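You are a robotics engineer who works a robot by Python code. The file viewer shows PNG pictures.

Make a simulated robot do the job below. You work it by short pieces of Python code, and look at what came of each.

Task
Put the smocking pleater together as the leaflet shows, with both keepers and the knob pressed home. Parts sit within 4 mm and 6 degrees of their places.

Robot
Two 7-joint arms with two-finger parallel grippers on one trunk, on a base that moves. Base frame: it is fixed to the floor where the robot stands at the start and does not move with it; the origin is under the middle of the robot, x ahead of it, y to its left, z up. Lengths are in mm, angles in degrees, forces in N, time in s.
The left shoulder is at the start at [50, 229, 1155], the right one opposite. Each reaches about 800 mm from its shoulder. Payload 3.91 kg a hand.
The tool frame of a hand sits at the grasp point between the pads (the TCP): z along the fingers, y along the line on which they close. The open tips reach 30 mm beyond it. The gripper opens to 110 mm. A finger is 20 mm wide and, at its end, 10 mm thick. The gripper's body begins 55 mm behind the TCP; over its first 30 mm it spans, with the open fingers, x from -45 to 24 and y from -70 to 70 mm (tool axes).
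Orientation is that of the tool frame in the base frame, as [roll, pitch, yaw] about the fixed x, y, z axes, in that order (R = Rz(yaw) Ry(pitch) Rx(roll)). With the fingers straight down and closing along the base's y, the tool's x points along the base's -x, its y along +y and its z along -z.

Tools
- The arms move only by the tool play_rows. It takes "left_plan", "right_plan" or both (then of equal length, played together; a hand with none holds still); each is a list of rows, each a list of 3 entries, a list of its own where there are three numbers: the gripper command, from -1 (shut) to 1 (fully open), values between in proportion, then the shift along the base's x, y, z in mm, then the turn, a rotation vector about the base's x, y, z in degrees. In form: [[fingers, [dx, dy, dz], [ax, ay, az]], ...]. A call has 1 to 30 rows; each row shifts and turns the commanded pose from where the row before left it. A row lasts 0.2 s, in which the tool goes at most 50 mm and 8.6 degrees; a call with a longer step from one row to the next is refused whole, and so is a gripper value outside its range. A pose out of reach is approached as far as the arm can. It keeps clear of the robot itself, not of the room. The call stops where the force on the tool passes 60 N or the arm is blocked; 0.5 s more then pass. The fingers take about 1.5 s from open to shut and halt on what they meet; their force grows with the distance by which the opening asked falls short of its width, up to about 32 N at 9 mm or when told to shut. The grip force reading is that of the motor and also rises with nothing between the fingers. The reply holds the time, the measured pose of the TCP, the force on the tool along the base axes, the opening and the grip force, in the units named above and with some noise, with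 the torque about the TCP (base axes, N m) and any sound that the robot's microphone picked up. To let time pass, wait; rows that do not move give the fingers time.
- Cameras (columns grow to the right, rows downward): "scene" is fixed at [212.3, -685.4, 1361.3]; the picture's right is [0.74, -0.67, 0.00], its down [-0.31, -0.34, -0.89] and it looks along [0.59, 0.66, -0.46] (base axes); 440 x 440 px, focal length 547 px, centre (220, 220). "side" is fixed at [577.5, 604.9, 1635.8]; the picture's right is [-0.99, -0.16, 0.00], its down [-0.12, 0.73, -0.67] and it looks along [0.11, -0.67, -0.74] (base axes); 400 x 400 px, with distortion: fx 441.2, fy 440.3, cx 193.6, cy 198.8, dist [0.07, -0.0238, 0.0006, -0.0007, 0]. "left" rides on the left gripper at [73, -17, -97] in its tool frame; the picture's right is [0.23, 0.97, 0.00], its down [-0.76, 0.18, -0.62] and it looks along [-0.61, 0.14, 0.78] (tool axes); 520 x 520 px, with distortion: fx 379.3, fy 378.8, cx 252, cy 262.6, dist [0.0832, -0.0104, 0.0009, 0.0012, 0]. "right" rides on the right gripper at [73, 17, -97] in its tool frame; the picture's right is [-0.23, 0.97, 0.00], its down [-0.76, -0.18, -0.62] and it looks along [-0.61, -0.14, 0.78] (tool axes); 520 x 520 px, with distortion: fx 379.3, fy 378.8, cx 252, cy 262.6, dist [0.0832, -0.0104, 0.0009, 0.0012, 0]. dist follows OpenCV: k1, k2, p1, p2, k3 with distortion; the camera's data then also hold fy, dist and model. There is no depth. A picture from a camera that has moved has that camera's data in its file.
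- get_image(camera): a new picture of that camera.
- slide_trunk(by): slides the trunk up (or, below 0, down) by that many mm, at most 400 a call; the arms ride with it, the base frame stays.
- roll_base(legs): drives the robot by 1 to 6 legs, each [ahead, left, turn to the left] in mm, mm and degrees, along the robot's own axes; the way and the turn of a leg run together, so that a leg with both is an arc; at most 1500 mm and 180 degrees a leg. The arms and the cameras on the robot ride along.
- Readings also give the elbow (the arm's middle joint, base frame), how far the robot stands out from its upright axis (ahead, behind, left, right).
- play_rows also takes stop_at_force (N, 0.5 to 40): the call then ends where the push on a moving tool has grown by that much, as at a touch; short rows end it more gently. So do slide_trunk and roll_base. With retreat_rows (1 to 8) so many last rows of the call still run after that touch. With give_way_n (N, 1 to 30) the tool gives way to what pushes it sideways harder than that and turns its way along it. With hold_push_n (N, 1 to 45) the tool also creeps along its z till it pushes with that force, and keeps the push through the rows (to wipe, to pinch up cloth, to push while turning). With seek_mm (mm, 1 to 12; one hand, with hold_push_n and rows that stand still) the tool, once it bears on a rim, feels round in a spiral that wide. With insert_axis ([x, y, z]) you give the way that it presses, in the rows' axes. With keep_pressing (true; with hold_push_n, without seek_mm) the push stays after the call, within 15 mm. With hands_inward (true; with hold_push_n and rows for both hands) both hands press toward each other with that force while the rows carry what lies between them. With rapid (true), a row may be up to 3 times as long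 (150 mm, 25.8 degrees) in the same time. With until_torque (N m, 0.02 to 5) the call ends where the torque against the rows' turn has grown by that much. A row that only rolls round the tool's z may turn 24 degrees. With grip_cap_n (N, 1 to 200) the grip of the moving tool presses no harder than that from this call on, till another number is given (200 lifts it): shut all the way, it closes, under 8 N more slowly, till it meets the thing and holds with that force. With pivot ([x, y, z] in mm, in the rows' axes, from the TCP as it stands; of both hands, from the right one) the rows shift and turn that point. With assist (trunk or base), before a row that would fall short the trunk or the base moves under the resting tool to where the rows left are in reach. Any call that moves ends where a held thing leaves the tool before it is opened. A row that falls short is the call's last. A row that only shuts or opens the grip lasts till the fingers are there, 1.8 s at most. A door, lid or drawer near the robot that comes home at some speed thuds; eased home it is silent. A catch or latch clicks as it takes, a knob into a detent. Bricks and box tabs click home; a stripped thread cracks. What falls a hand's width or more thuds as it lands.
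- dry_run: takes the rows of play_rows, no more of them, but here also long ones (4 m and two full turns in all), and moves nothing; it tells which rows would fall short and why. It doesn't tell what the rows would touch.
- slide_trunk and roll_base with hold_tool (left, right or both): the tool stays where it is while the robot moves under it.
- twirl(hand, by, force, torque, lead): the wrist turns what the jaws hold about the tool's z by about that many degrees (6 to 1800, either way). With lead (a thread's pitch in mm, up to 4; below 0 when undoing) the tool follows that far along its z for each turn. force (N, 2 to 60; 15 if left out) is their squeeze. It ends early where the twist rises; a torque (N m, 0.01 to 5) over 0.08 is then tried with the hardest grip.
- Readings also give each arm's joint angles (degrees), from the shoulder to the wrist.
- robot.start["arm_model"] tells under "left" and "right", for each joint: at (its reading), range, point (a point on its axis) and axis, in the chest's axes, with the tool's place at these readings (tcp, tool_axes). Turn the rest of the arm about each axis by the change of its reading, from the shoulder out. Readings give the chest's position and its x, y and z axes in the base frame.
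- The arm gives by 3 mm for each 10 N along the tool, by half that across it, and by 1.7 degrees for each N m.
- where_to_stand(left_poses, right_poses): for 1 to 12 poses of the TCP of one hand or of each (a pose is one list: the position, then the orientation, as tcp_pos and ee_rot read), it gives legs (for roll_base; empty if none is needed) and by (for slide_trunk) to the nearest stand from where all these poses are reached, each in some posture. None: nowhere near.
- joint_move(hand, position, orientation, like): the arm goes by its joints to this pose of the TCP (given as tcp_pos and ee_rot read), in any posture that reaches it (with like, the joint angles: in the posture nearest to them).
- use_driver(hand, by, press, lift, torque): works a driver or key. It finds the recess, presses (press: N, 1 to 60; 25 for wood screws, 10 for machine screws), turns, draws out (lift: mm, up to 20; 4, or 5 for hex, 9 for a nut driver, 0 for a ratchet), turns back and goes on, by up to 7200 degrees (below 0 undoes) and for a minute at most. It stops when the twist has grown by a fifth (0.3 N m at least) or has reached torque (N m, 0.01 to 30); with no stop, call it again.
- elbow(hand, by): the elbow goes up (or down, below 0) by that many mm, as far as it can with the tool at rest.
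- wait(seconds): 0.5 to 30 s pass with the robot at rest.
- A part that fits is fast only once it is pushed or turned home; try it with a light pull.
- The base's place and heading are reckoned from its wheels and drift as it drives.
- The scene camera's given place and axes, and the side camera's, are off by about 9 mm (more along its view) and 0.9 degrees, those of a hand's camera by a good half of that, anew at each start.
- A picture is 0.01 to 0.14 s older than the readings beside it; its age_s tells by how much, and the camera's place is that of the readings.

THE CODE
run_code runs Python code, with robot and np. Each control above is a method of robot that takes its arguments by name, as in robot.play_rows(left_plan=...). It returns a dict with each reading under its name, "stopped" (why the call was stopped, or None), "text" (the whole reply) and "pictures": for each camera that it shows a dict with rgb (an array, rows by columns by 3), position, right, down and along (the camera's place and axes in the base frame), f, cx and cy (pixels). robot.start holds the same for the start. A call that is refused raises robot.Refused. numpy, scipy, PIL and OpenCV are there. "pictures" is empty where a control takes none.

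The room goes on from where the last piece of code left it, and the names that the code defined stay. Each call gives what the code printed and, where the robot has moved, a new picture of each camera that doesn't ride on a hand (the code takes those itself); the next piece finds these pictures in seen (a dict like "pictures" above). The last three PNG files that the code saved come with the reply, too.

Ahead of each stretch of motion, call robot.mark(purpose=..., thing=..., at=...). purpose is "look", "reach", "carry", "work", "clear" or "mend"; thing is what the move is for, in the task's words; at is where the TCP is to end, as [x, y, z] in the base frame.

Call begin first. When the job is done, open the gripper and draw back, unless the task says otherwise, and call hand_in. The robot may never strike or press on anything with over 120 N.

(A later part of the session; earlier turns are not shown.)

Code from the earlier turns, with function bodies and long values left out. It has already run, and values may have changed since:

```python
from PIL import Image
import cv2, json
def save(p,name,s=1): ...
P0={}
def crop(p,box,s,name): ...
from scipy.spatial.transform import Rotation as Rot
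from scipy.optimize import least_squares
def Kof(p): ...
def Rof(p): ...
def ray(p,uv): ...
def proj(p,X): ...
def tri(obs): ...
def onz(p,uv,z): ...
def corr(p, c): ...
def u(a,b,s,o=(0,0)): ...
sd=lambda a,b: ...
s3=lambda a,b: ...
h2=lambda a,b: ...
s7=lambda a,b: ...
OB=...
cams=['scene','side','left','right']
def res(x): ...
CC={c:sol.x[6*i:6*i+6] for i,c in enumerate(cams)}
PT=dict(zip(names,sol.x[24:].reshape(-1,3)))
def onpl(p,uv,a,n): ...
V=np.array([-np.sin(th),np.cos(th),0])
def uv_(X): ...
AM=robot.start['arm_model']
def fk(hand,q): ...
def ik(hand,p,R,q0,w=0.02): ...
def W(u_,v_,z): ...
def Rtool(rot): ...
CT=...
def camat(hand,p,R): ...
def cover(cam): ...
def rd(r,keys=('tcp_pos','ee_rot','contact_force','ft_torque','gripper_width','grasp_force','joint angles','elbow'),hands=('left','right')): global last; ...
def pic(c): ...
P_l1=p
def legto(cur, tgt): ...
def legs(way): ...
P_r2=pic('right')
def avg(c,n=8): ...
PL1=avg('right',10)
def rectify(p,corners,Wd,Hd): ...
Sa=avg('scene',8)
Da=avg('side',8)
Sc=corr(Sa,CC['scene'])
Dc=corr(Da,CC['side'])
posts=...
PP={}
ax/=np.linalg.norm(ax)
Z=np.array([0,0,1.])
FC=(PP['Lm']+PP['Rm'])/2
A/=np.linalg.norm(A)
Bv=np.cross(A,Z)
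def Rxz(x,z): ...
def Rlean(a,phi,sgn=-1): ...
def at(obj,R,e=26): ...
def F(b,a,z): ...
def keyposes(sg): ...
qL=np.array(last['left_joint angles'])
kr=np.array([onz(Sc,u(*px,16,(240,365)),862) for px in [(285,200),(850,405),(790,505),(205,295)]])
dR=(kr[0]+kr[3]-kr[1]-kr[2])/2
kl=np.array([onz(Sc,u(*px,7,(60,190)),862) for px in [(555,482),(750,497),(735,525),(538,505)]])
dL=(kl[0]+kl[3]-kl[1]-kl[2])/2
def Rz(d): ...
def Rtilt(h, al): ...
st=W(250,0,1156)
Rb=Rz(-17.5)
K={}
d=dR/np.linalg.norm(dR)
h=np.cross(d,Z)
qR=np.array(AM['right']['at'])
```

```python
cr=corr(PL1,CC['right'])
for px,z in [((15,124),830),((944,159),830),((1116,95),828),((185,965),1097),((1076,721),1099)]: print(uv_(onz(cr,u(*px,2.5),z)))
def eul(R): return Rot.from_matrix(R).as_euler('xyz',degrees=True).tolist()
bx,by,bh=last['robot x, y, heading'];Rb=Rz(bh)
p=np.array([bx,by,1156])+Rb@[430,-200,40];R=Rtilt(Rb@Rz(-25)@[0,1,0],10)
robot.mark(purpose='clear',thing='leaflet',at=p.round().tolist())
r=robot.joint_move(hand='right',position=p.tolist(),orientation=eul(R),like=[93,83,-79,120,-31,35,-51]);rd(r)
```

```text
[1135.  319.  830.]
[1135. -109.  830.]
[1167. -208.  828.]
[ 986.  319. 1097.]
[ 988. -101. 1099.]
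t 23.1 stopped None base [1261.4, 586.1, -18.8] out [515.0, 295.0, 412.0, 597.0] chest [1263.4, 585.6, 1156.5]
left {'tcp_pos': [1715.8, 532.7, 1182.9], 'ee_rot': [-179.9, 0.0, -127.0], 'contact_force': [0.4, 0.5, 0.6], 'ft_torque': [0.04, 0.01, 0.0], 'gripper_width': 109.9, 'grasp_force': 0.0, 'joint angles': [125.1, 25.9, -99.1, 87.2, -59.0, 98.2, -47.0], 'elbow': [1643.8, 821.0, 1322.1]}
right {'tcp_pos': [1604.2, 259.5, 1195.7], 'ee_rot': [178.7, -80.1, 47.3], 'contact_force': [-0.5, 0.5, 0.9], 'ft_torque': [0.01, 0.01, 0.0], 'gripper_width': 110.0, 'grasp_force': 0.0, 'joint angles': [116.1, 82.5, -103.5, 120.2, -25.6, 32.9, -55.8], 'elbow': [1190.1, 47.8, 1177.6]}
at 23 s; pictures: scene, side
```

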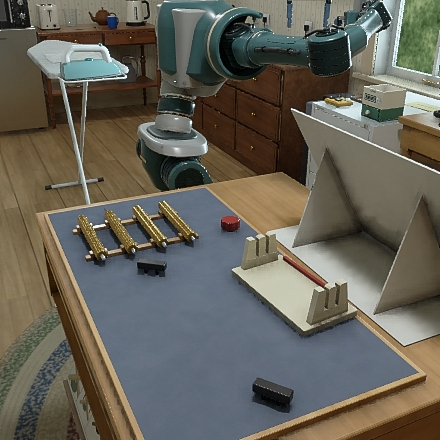

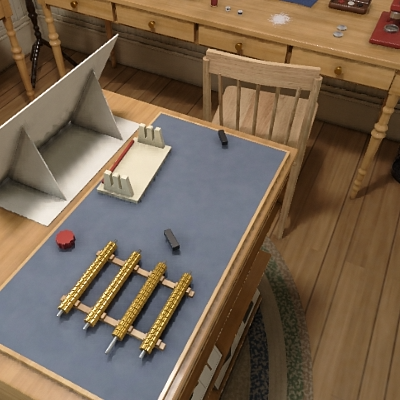

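```python
L=legs([(265,965,-17.5),(150,850,-17.5),(150,130,-17.5)]);print(L)
robot.mark(purpose='reach',thing='first plain roller',at=W(595,227,1183).round().tolist())
r=robot.roll_base(legs=L);rd(r)
P_l3=avg('left',4);save(P_l3,'l.png',2)
```

```text
[[-762.0452976138548, 18.072991506811682, 1.3000000000000007], [-114.99999999999997, -115.0, 0.0], [0.0, -720.0, 0.0]]
t 34.7 stopped None base [166.8, 82.0, -18.5] out [515.0, 295.0, 412.0, 597.0] chest [164.9, 82.8, 1156.4]
left {'tcp_pos': [618.3, 32.6, 1182.2], 'ee_rot': [-180.0, 0.1, -126.5], 'contact_force': [0.9, -0.1, 1.4], 'ft_torque': [0.0, -0.03, 0.0], 'gripper_width': 109.9, 'grasp_force': 0.1, 'joint angles': [125.1, 25.9, -99.1, 87.3, -59.0, 98.2, -47.0], 'elbow': [547.7, 321.6, 1320.4]}
right {'tcp_pos': [510.8, -242.6, 1196.2], 'ee_rot': [-179.3, -80.0, 45.7], 'contact_force': [0.5, 0.2, -0.5], 'ft_torque': [-0.02, 0.0, 0.0], 'gripper_width': 110.0, 'grasp_force': 0.1, 'joint angles': [116.0, 82.6, -103.4, 120.1, -25.4, 33.0, -55.6], 'elbow': [94.0, -455.7, 1177.7]}
at 35 s; pictures: scene, side, l.png
```

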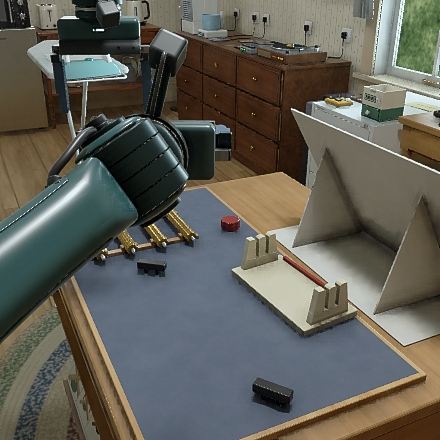

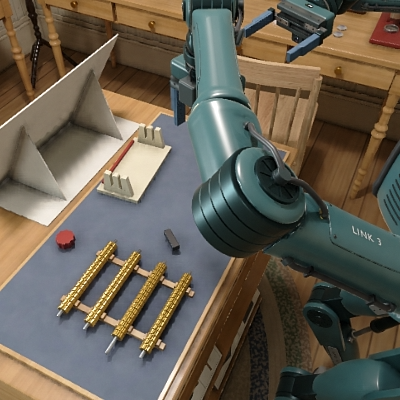

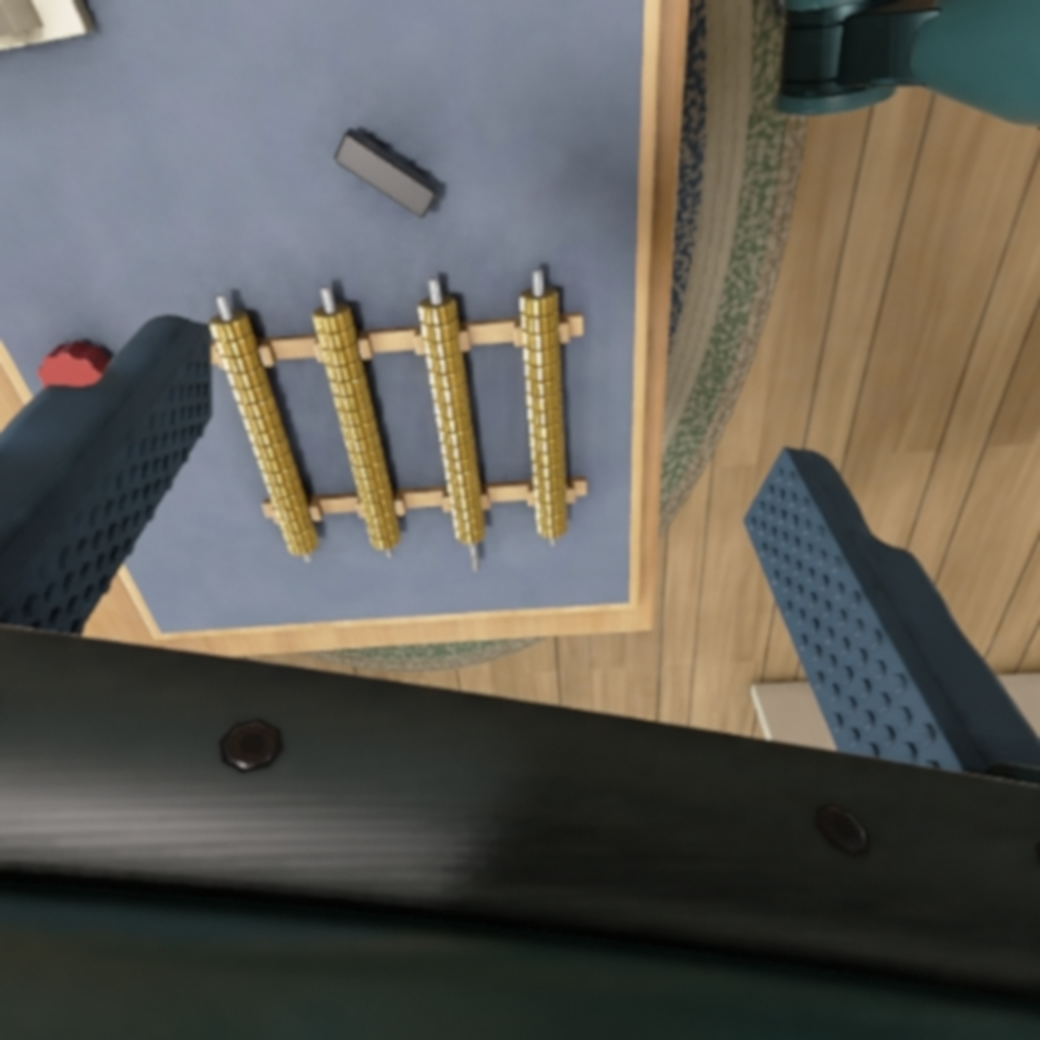

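```python
cl=corr(P_l3,CC['left'])
for n,px in [('r1m',(538,271)),('r2m',(435,281)),('r3m',(326,289)),('r4m',(222,298)),('r2p',(476,571))]:
    print(n,uv_(onz(cl,h2(*px),861)),uv_(PT[n]))
print('edge',uv_(onz(cl,h2(690,5),828)),uv_(onz(cl,h2(662,400),828)),uv_(onz(cl,h2(652,628),828)))
print('edge top',uv_(onz(cl,h2(667,5),828)))
print('knee',uv_(onz(cl,h2(780,60),485)))
print(uv_(np.array([*last['robot x, y, heading'][:2],0])))
```

```text
r1m [569. 297. 861.] [590. 301. 861.]
r2m [627. 296. 861.] [648. 302. 861.]
r3m [688. 295. 861.] [710. 302. 861.]
r4m [747. 295. 861.] [771. 303. 861.]
r2p [632. 514. 861.] [649. 521. 860.]
edge [488. 191. 828.] [493. 404. 828.] [496. 623. 828.]
edge top [498. 190. 828.]
knee [344. 276. 485.]
[134. 128.   0.]
at 35 s; pictures: none, as the robot has not moved
```

```python
L=legs([(237,-8,-18.5)]);L[0][2]=0.0;print(L)
robot.mark(purpose='reach',thing='first plain roller',at=W(682,82,1183).round().tolist())
r=robot.roll_base(legs=L);rd(r)
P_l4=avg('left',6);save(P_l4,'l.png',2.5);P_r4=avg('right',6);save(P_r4,'r.png',2.5)
print(uv_(np.array([*last['robot x, y, heading'][:2],0])))
```

```text
[[104.9421191403865, -134.55151765089266, 0.0]]
t 39.7 stopped stopped in leg 1: the robot was blocked (the scanner: something stands in the base's way); the commanded pose is now the measured one base [197.8, -7.8, -18.4] out [515.0, 295.0, 412.0, 597.0] chest [198.1, -9.6, 1157.5]
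left {'tcp_pos': [652.0, -59.3, 1182.3], 'ee_rot': [-179.9, 0.1, -126.5], 'contact_force': [-0.4, -0.2, 0.0], 'ft_torque': [-0.01, -0.01, 0.01], 'gripper_width': 109.9, 'grasp_force': 0.0, 'joint angles': [125.1, 26.0, -99.1, 87.3, -59.0, 98.2, -47.0], 'elbow': [578.1, 228.9, 1317.3]}
right {'tcp_pos': [543.0, -333.7, 1196.8], 'ee_rot': [-179.3, -80.0, 45.7], 'contact_force': [-0.3, -0.9, 0.3], 'ft_torque': [0.0, 0.03, 0.02], 'gripper_width': 110.0, 'grasp_force': 0.1, 'joint angles': [116.0, 82.6, -103.4, 120.1, -25.4, 33.0, -55.6], 'elbow': [129.0, -548.8, 1180.0]}
[191.  52.   0.]
at 40 s; pictures: scene, side, l.png, r.png
```

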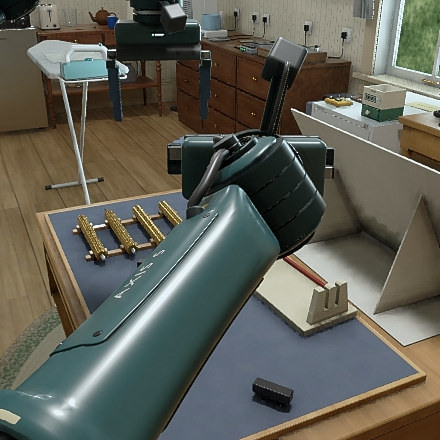

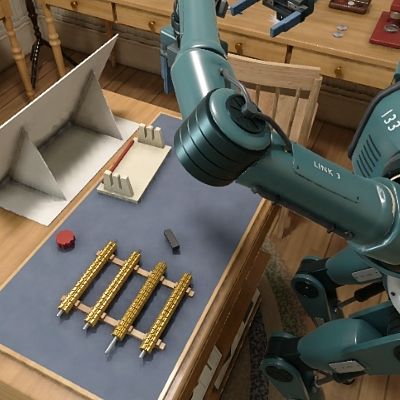

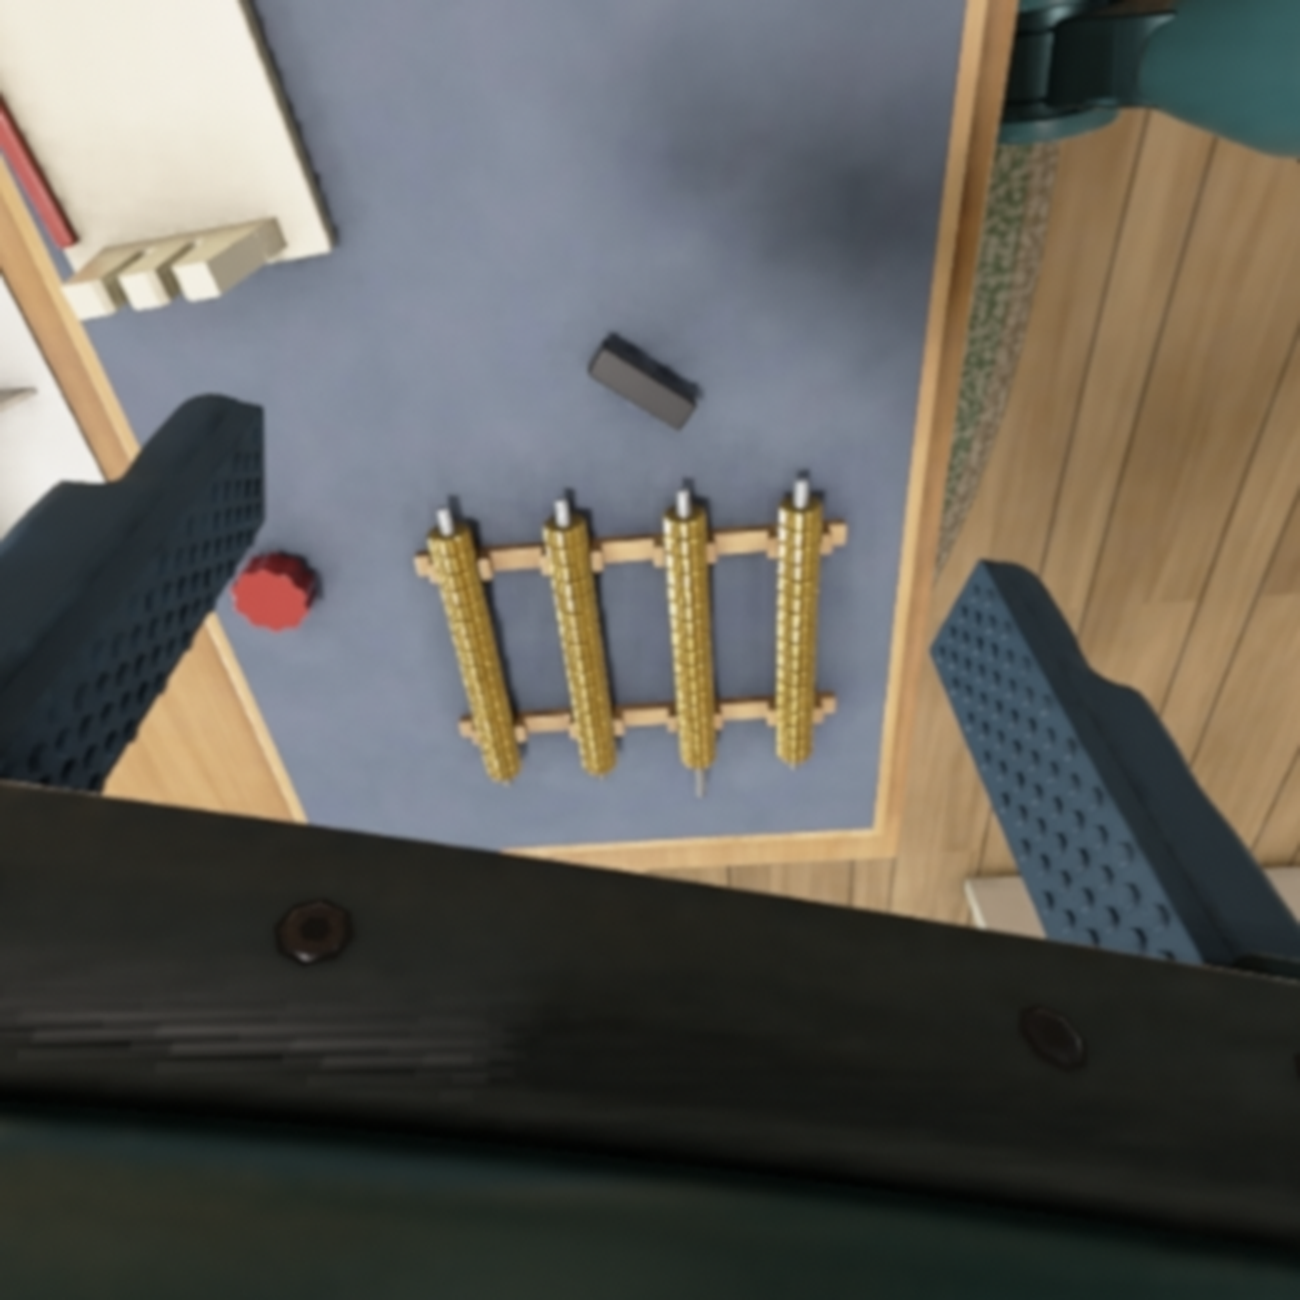

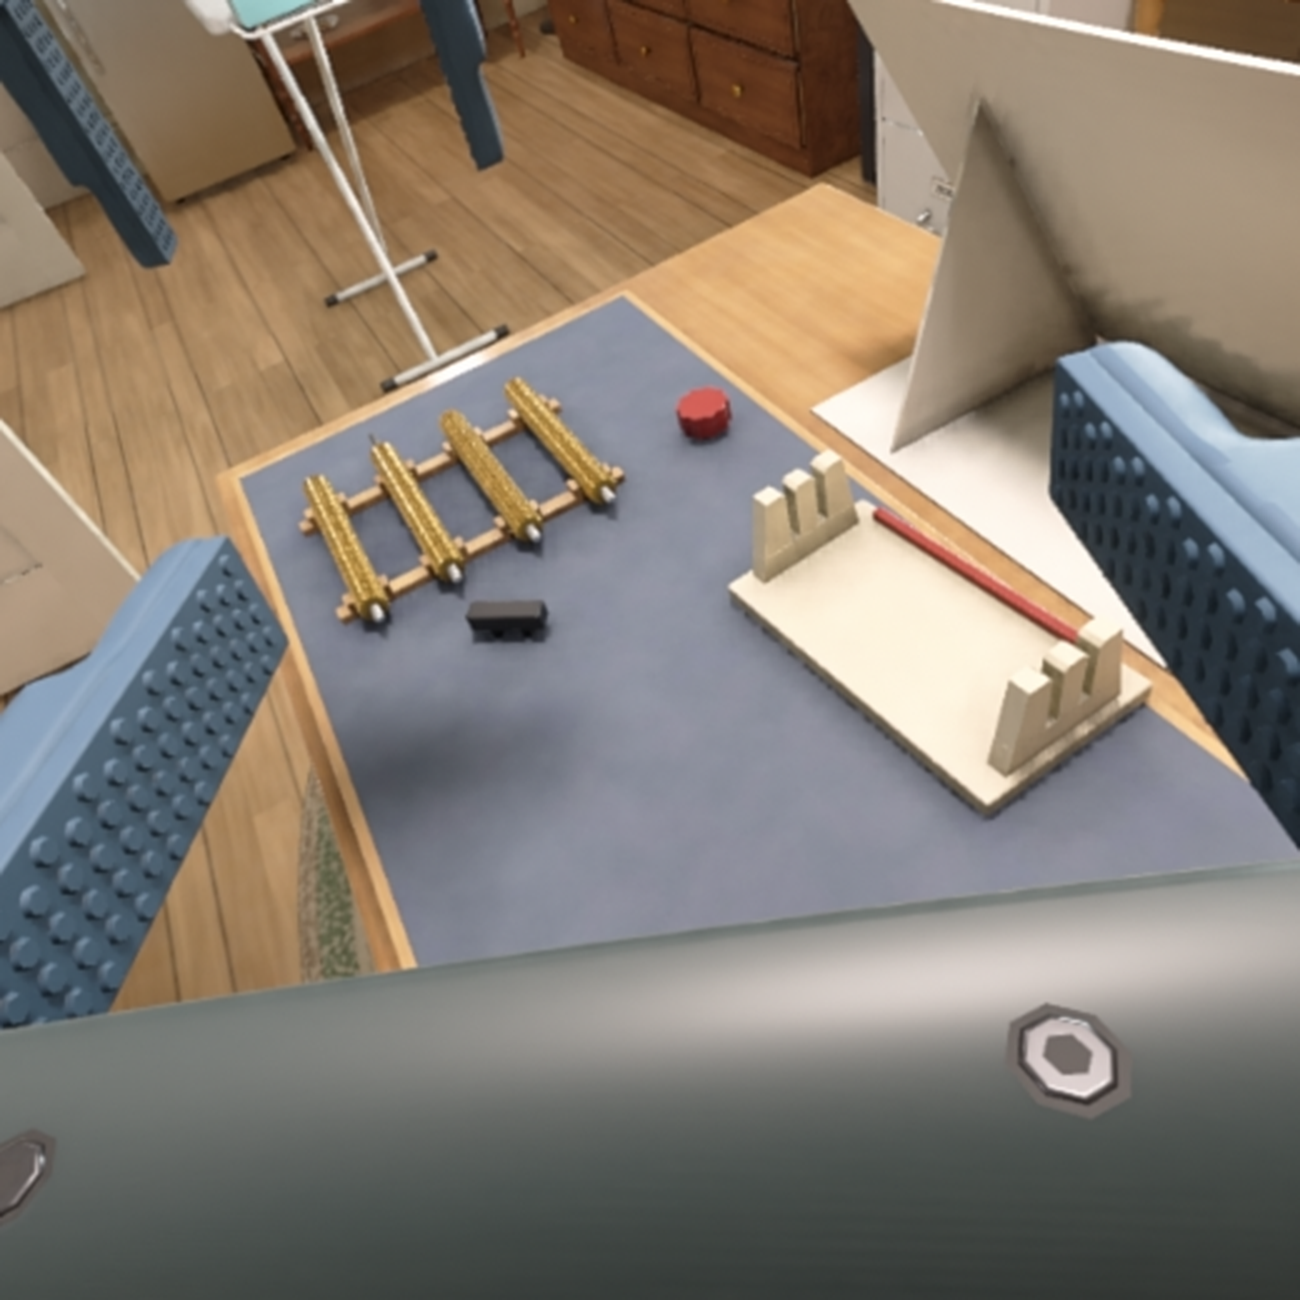

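```python
def grid(p,box,s,name,marks=None,step=5,gamma=1.0):
    a=np.asarray(p['rgb'],float).clip(0,255)
    if gamma!=1: a=255*(a/255)**gamma
    x0,y0,x1,y1=box
    M=np.array([[s,0,-(x0)*s],[0,s,-(y0)*s]],float)   # picture px (x,y) -> ((x-x0)*s,(y-y0)*s)
    o=cv2.warpAffine(a.astype(np.float32),M,(int((x1-x0)*s),int((y1-y0)*s)),flags=cv2.INTER_CUBIC).clip(0,255).astype(np.uint8).copy()
    if marks is not None:
        for m in marks:
            m=np.atleast_2d(m);q=((m-[x0,y0])*s).round().astype(np.int32)
            if len(q)==1: cv2.drawMarker(o,tuple(int(v) for v in q[0]),(0,255,0),cv2.MARKER_CROSS,11,1)
            else: cv2.polylines(o,[q],False,(0,255,0),1,cv2.LINE_AA)
    if name: Image.fromarray(o).save(name)
    return o
def g(a,b,box,s): return np.array([box[0]+a/s,box[1]+b/s])
tipT=np.array([[10,-55,30],[-10,-55,30],[10,55,30],[-10,55,30.]])
def toolcam(hand):
    t,M=CT[hand];q=dict(P0[hand]);q['position']=t;q['right'],q['down'],q['along']=M;return q
for h in ('left','right'): print(h,proj(toolcam(h),tipT))
mk=lambda h:[m for m in proj(toolcam(h),tipT)]
o1=grid(P_l4,(50,140,140,230),8,None,mk('left'),gamma=.7);o2=grid(P_l4,(350,200,440,290),8,None,mk('left'),gamma=.7)
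Image.fromarray(np.hstack([o1,o2])).save('a.png')
o1=grid(P_r4,(50,195,140,285),8,None,mk('right'));o2=grid(P_r4,(395,125,485,215),8,None,mk('right'))
Image.fromarray(np.hstack([o1,o2])).save('b.png')
# exact nominal mount from the readings
for h,p in (('left',P_l4),('right',P_r4)):
    R=Rtool(last[h+'_ee_rot']);print(h,R.T@(p['position']-last[h+'_tcp_pos']),(Rof(p)@R).round(4).tolist())
```

```text
left [[102.46 152.23]
 [103.52 202.43]
 [397.44 214.99]
 [374.93 255.21]]
right [[106.97 215.08]
 [129.36 255.22]
 [402.03 152.03]
 [400.91 202.32]]
left [ 74.07 -15.67 -96.1 ] [[0.2254, 0.9743, -0.0023], [-0.7631, 0.1751, -0.6221], [-0.6057, 0.142, 0.7829]]
right [ 71.17  17.57 -98.17] [[-0.2266, 0.974, 0.0001], [-0.763, -0.1774, -0.6215], [-0.6053, -0.1409, 0.7834]]
at 40 s; pictures: a.png, b.png
```

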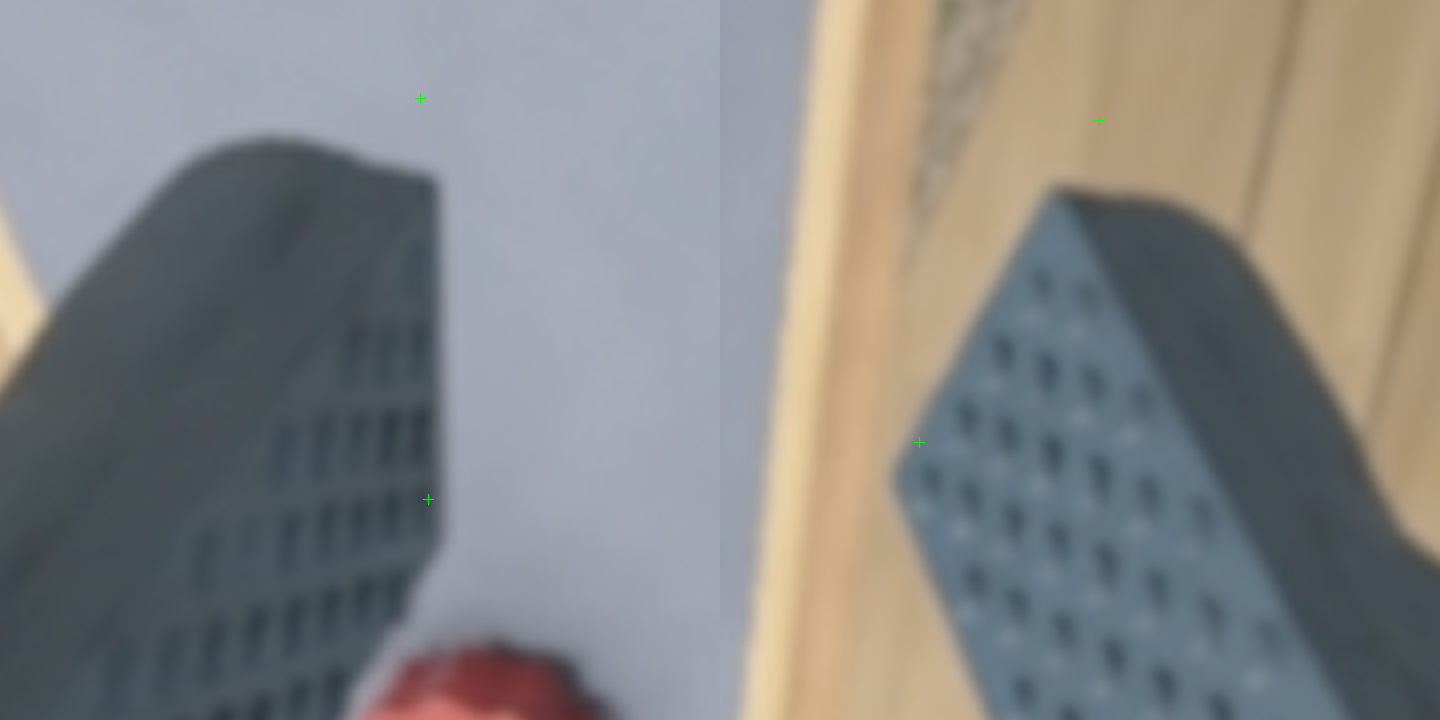

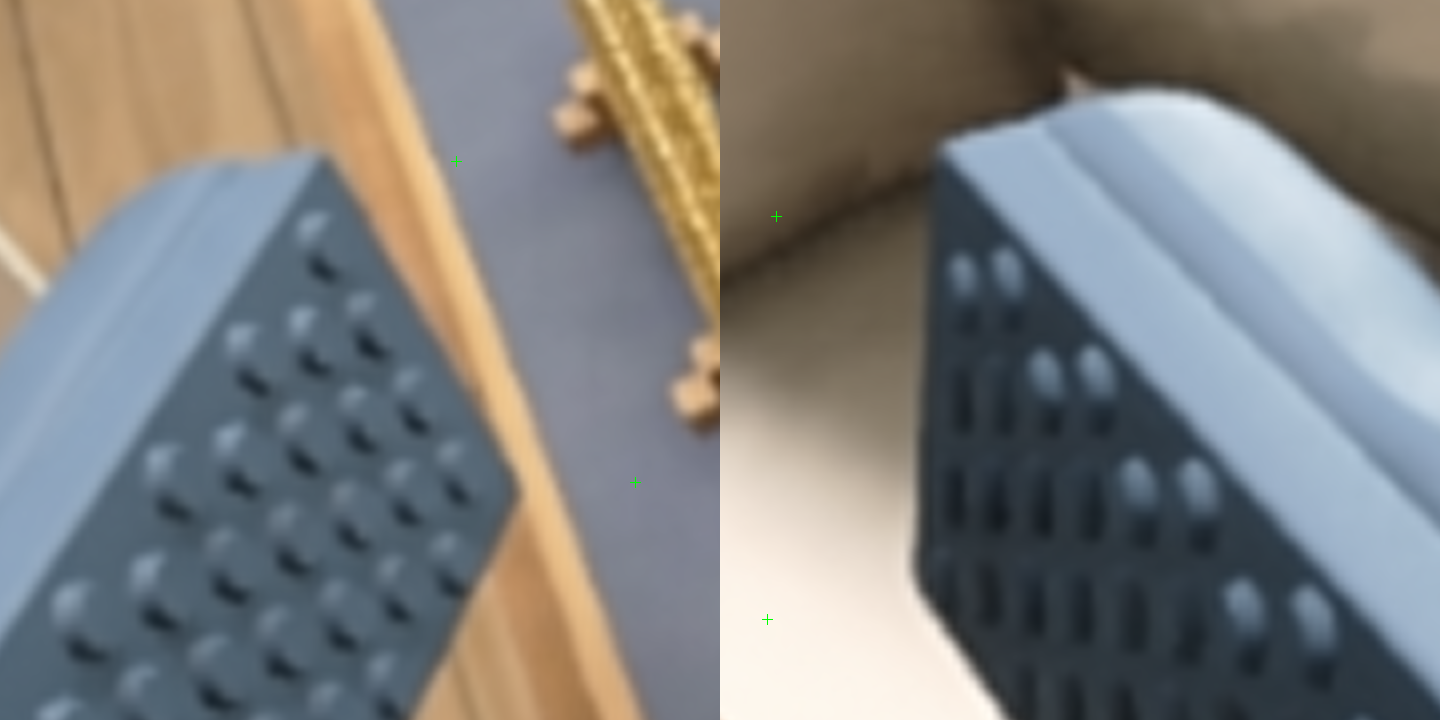

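```python
grid(P_r4,(280,165,470,335),7,'a.png');grid(P_r4,(110,140,300,270),7,'b.png')
o1=grid(P_l4,(10,70,150,140),9,None);o2=grid(P_l4,(80,120,360,330),4.5,None)
Image.fromarray(np.vstack([o1,o2])).save('c.png')
```

```text
at 40 s; pictures: a.png, b.png, c.png
```

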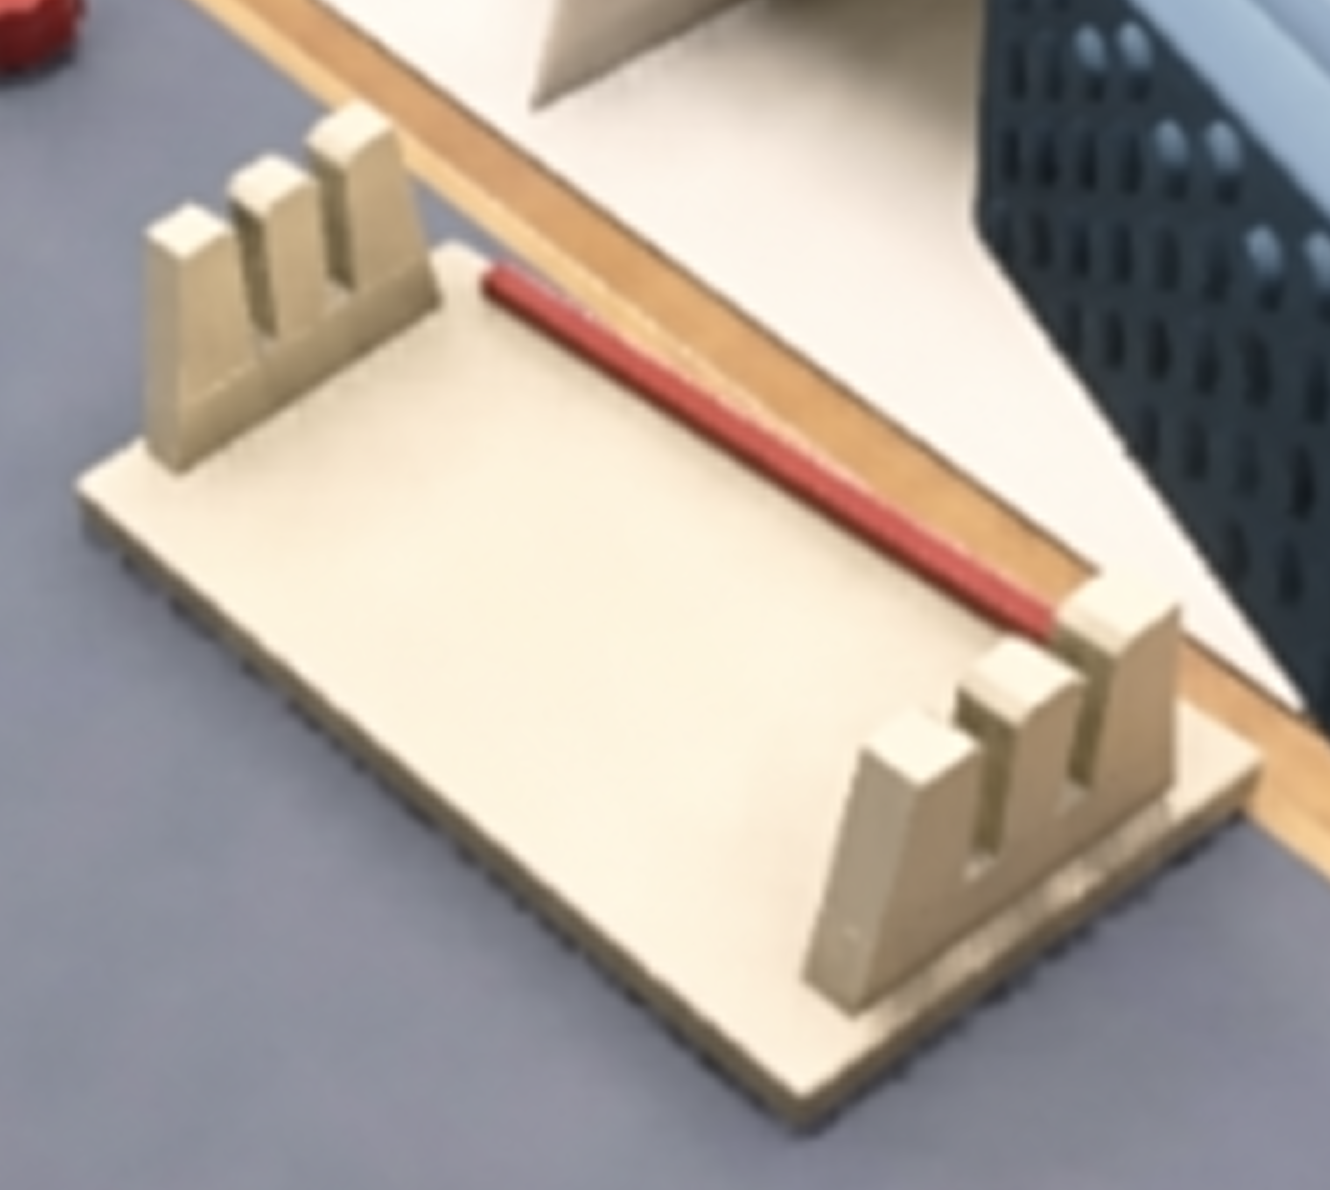

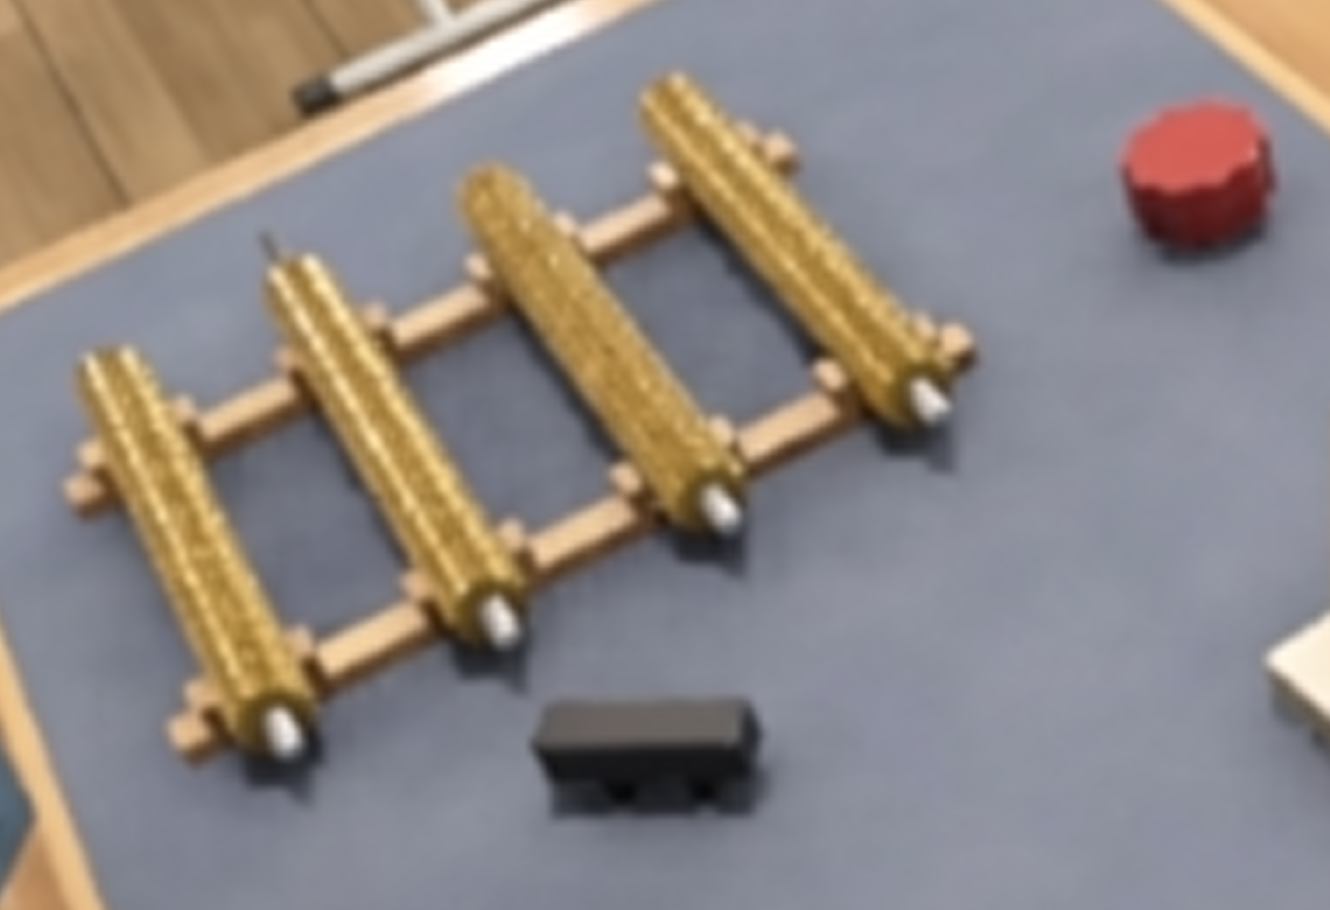

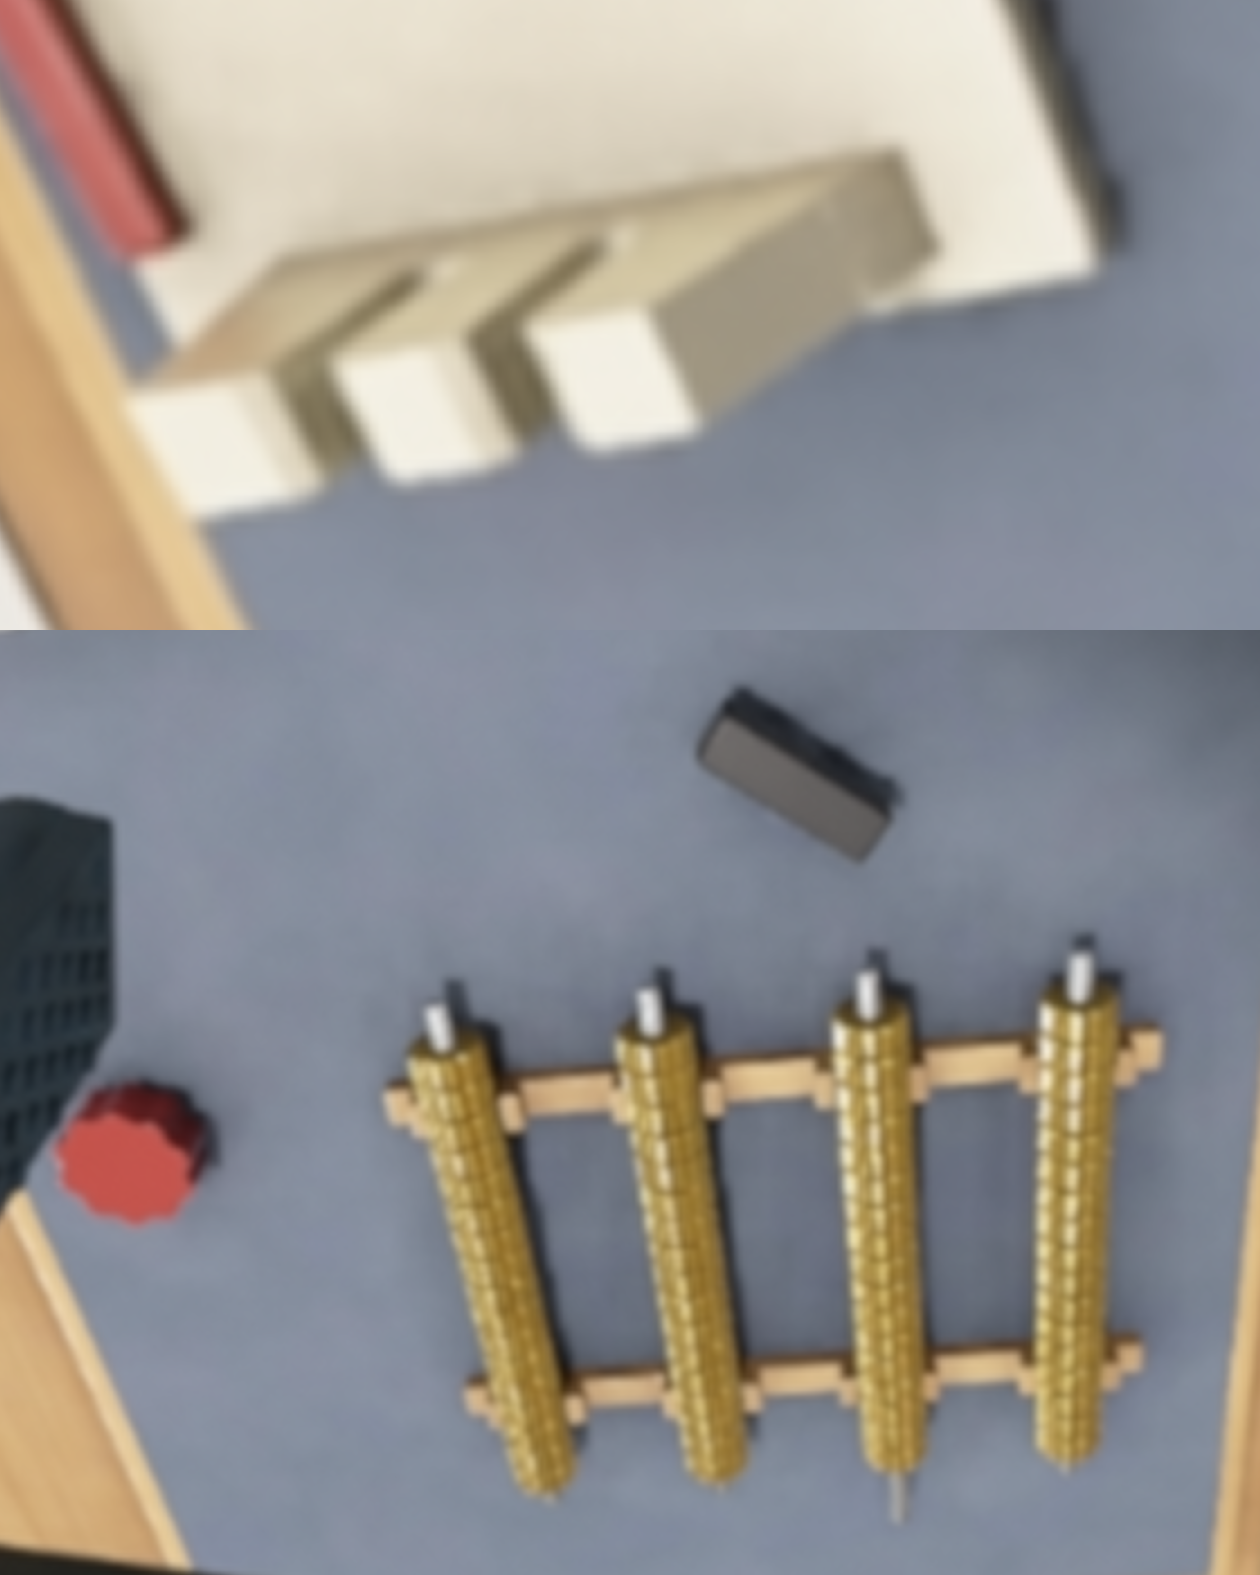

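```python
VIEW={}  # name -> (picture, camera, stand)
OBS=[]   # (view, point, uv, sigma)
def addv(name,p,cam,stand=4): VIEW[name]=(p,cam,stand)
def addo(v,d,f,s=0.5):
    for k,px in d.items(): OBS.append((v,k,f(*px),s))
addv('S',P0['scene'],'scene');addv('D',P0['side'],'side');addv('l0',P0['left'],'left',0);addv('r0',P0['right'],'right',0)
addv('l1',P_l1,'left',0);addv('r2',P_r2,'right',2);addv('l3',P_l3,'left',3);addv('l4',P_l4,'left');addv('r4',P_r4,'right')
ren={'bNR':'pNR','bNL':'pNL'}
for n,d in OB.items():
    for c_,uv in d.items(): OBS.append(({'scene':'S','side':'D','left':'l0','right':'r0'}[c_],ren.get(n,n),uv,0.7))
addo('S',dict(tNRo=(404,380),tNRi=(343,335),tFRo=(803,243),fNRo=(295,838),fNRi=(228,795),fFRo=(812,645),pFR=(945,632),Rm=(560,290),sNRo=(505,632),sFRo=(650,572)),lambda a,b:u(a,b,14,(290,265)),.6)
addo('S',dict(Lm=(283,252),fNLi=(170,490),fFLi=(406,420)),s7,.6);addo('S',dict(matNL=(146,645),matFL=(615,564)),s3,.8)
addo('D',dict(Rm=(549,85),Lm=(378,323),pFL=(286,400)),sd,.6)
addo('r4',dict(pNL=(76,486),pNR=(802,1098),pFR=(1266,756),pFL=(457,241),tNLi=(183,261),tNLo=(146,230),tFLi=(394,124),tFLo=(357,99),tNRo=(918,786),tNRi=(863,744),tFRo=(1180,604),fNLi=(178,473),fFLi=(440,302),fNRo=(853,1015),fNRi=(804,975),fFRo=(1172,793),Lm=(272,178),Rm=(1022,670),sNRo=(982,872),sFRo=(1075,803),sNLi=(268,346),sFLi=(344,297),gLf=(532,109)),lambda a,b:g(a,b,(280,165),7))
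addo('r4',dict(r1m=(289,745),r2m=(505,634),r3m=(727,520),r4m=(937,408),kL=(646,723),knob=(1197,145),r2p=(265,234)),lambda a,b:g(a,b,(110,140),7))
addo('r4',dict(stL=(811,411),gLt=(983,100),matFL=(625,295),matNL=(241,478)),lambda a,b:u(a,b,2.5),.7)
addo('l4',dict(pNL=(1101,268),fNLi=(900,147),fNLo=(942,249),fFLi=(282,256),tNLi=(649,306),tNLo=(701,430),tFLi=(126,398),tFLo=(195,520),Lm=(410,415),sNLi=(620,233),sFLi=(435,268)),lambda a,b:g(a,b,(10,70),9))
addo('l4',dict(r1m=(1082,949),r2m=(868,967),r3m=(648,986),r4m=(436,1002),r2p=(898,1520),kL=(795,789),knob=(126,1170)),lambda a,b:g(a,b-630,(80,120),4.5),.6)
addo('l4',dict(matNL=(874,829)),lambda a,b:u(a,b,2.5),.7)
addo('l3',dict(r1m=(538,269),r2m=(435,279),r3m=(326,287),r4m=(222,296),r2p=(476,571),kL=(385,174),pNL=(88,35),matNL=(629,603),matFL=(163,633)),h2,.7)
addo('l1',dict(r1m=(111,175),matNL=(239,569)),h2,.7)
addo('r2',dict(r1p=(78,294),r2p=(169,381),matNL=(172,132),matFL=(410,641)),h2,.8)
TIP={'left':[g(438,178,(50,140),8),g(441,548,(50,140),8),g(1056-720,186,(350,200),8),g(891-720,478,(350,200),8)],
     'right':[g(323,153,(50,195),8),g(520,490,(50,195),8),g(940-720,148,(395,125),8),g(913-720,578,(395,125),8)]}
FN=['x','y','yaw','zt','zb','zs','Lp','Dp','gi','go','wt','wb','s']
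f0=np.array([822,-180,-12.5,911,851,872,105.5,59,87.5,100.5,28,42,11.3])
def faxes(f):
    t=np.radians(f[2]);return np.array([f[0],f[1],0]),np.array([np.cos(t),np.sin(t),0]),np.array([-np.sin(t),np.cos(t),0])
def fpoint(f,k):
    d=dict(zip(FN,f));o,b,a=faxes(f)
    if k in('Lm','Rm'): return o+a*(d['gi']+d['go'])/2*(1 if k[0]=='L' else -1)+Z*d['zt']
    if len(k)<3 or k[0] not in 'ptfs' or k[1] not in 'NF' or k[2] not in 'LR': return None
    sb=1 if k[1]=='F' else -1;sa=1 if k[2]=='L' else -1
    if k[0]=='p': return o+b*sb*d['Dp']+a*sa*d['Lp']+Z*d['zb']
    w,z={'t':('wt','zt'),'f':('wb','zb'),'s':('s','zs')}[k[0]]
    return o+b*sb*d[w]+a*sa*d['g'+k[3]]+Z*d[z]
def drift(p,d):
    R=Rz(d[2]);q=dict(p);c0=np.array([800,0,0.]);q['position']=R@(np.array(p['position'])-c0)+c0+[d[0],d[1],0]
    for k in('right','down','along'): q[k]=R@p[k]
    return q
BA={'pts':{},'cam':{c:np.zeros(6) for c in cams},'f':f0,'dr':{0:np.array([-21,0,-1.]),2:np.zeros(3),3:np.zeros(3)},'view':{}}
def solve(verbose=True):
    free=sorted({k for _,k,_,_ in OBS if fpoint(f0,k) is None})
    hv=[v for v in VIEW if VIEW[v][1] in('left','right')]
    X0=[BA['pts'].get(k,PT.get(k)) if (k in BA['pts'] or k in PT) else tri([(corr(VIEW[v][0],BA['cam'][VIEW[v][1]]),uv) for v,kk,uv,_ in OBS if kk==k])[0] for k in free]
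    x0=np.r_[np.concatenate([BA['cam'][c] for c in cams]),BA['f'],np.concatenate([BA['dr'][s] for s in(0,2,3)]),9.5,np.zeros(6*len(hv)),np.ravel(X0)]
    byv={v:[o for o in OBS if o[0]==v] for v in VIEW}
    sg={'scene':[12,12,14,1,1,1],'side':[12,12,14,1,1,1],'left':[3.5,3.5,7,.4,.4,.4],'right':[3.5,3.5,7,.4,.4,.4]}
    def unpack(x):
        return {c:x[6*i:6*i+6] for i,c in enumerate(cams)},x[24:37],{s:x[37+3*i:40+3*i] for i,s in enumerate((0,2,3))},x[46],dict(zip(hv,x[47:47+6*len(hv)].reshape(-1,6))),dict(zip(free,x[47+6*len(hv):].reshape(-1,3)))
    def res(x,show=False):
        C,f,dr,w,vw,pts=unpack(x);r=[]
        for v,(p,c,s) in VIEW.items():
            if not byv[v]: continue
            q=corr(p,C[c]+vw.get(v,0))
            if s!=4: q=drift(q,dr[s])
            X=[pts[k] if k in pts else fpoint(f,k) for _,k,_,_ in byv[v]]
            e=proj(q,X)-np.array([o[2] for o in byv[v]]);r.append((e/np.array([[o[3]] for o in byv[v]])).ravel())
            if show: print(v,'rms',np.sqrt((e**2).mean()).round(2),{o[1]:ee.round(1).tolist() for o,ee in zip(byv[v],e) if np.abs(ee).max()>1.3})
        for h in('left','right'):
            e=proj(corr(toolcam(h),C[h]),tipT*[w/10,1,1])-TIP[h];r.append(e.ravel()/.7)
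            if show: print('tips',h,e.round(1).tolist())
        for c in cams: r.append(C[c]/sg[c])
        for v in hv: r.append(vw[v]/[.5,.5,.5,.06,.06,.06])
        r.append([(w-10)/1]);r.append(np.concatenate([dr[s]/[30,30,2] for s in dr]))
        return np.concatenate(r)
    s=least_squares(res,x0,loss='soft_l1',f_scale=1.5,x_scale='jac',max_nfev=40)
    BA['cam'],BA['f'],BA['dr'],w,BA['view'],BA['pts']=unpack(s.x)
    sd_=np.sqrt(np.diag(np.linalg.inv(s.jac.T@s.jac)))
    if verbose:
        res(s.x,True)
        for i,c in enumerate(cams): print(c,BA['cam'][c],'+-',sd_[6*i:6*i+6])
        print({k:(round(v,1),round(e,1)) for k,v,e in zip(FN,BA['f'].tolist(),sd_[24:37].tolist())},BA['dr'],w)
        print({k:v.round(1).tolist() for k,v in BA['pts'].items()})
solve()
```

```text
S rms 0.37 {}
D rms 0.4 {}
l0 rms 0.56 {'pNL': [0.7, 1.4]}
r0 rms 0.57 {'pNL': [1.5, -0.1]}
l1 rms 0.27 {}
r2 rms 0.33 {}
l3 rms 0.37 {}
l4 rms 0.35 {}
r4 rms 0.35 {}
tips left [[-0.0, 0.3], [0.4, -0.6], [-0.2, -0.1], [0.1, 0.2]]
tips right [[-0.1, -0.2], [0.1, -0.1], [-0.1, -0.2], [0.1, 0.4]]
scene [-27.63   5.41  -7.59  -1.44  -1.44  -0.36] +- [3.27 3.25 2.72 0.19 0.19 0.17]
side [ 9.93 -1.93  8.6   0.37 -1.54 -0.57] +- [5.42 5.93 4.69 0.3  0.31 0.25]
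left [ 1.8  -1.39 -3.35 -0.3   0.39  0.17] +- [0.42 0.36 0.36 0.12 0.13 0.1 ]
right [ 0.62 -1.46 15.41  0.09  0.19  0.2 ] +- [0.32 0.26 0.27 0.09 0.11 0.1 ]
{'x': (813.6, 1.1), 'y': (-188.4, 0.8), 'yaw': (-13.0, 0.2), 'zt': (911.2, 1.4), 'zb': (853.4, 1.6), 'zs': (873.4, 1.6), 'Lp': (104.2, 0.4), 'Dp': (54.4, 0.4), 'gi': (88.2, 0.3), 'go': (99.9, 0.4), 'wt': (27.9, 0.2), 'wb': (37.2, 0.3), 's': (10.7, 0.3)} {0: array([-18.87,  -6.35,  -1.29]), 2: array([-17.19, -10.71,  -1.35]), 3: array([ 0.14, -2.63, -0.16])} 9.430746721056972
{'gLb': [1127.1, -125.4, 830.1], 'gLf': [959.2, -72.2, 831.8], 'gLt': [1015.3, -94.0, 1035.1], 'gRf': [881.9, -310.5, 831.3], 'gRt': [936.5, -331.0, 1032.2], 'kL': [684.9, 28.0, 863.1], 'kR': [607.3, -331.1, 862.8], 'knob': [911.9, 58.1, 864.0], 'matFL': [1027.8, 264.9, 841.5], 'matFR': [795.0, -434.9, 838.1], 'matNL': [667.1, 387.0, 839.7], 'matNR': [433.1, -313.5, 844.7], 'r1m': [631.8, 103.2, 861.0], 'r1p': [695.5, 291.0, 858.5], 'r2m': [686.6, 84.9, 861.1], 'r2p': [757.2, 292.1, 859.6], 'r3m': [744.6, 65.5, 861.2], 'r3p': [809.0, 252.7, 859.3], 'r4m': [801.0, 47.0, 861.5], 'stL': [975.0, 9.7, 830.8], 'stR': [847.1, -385.9, 829.7]}
at 40 s; pictures: none, as the robot has not moved
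```

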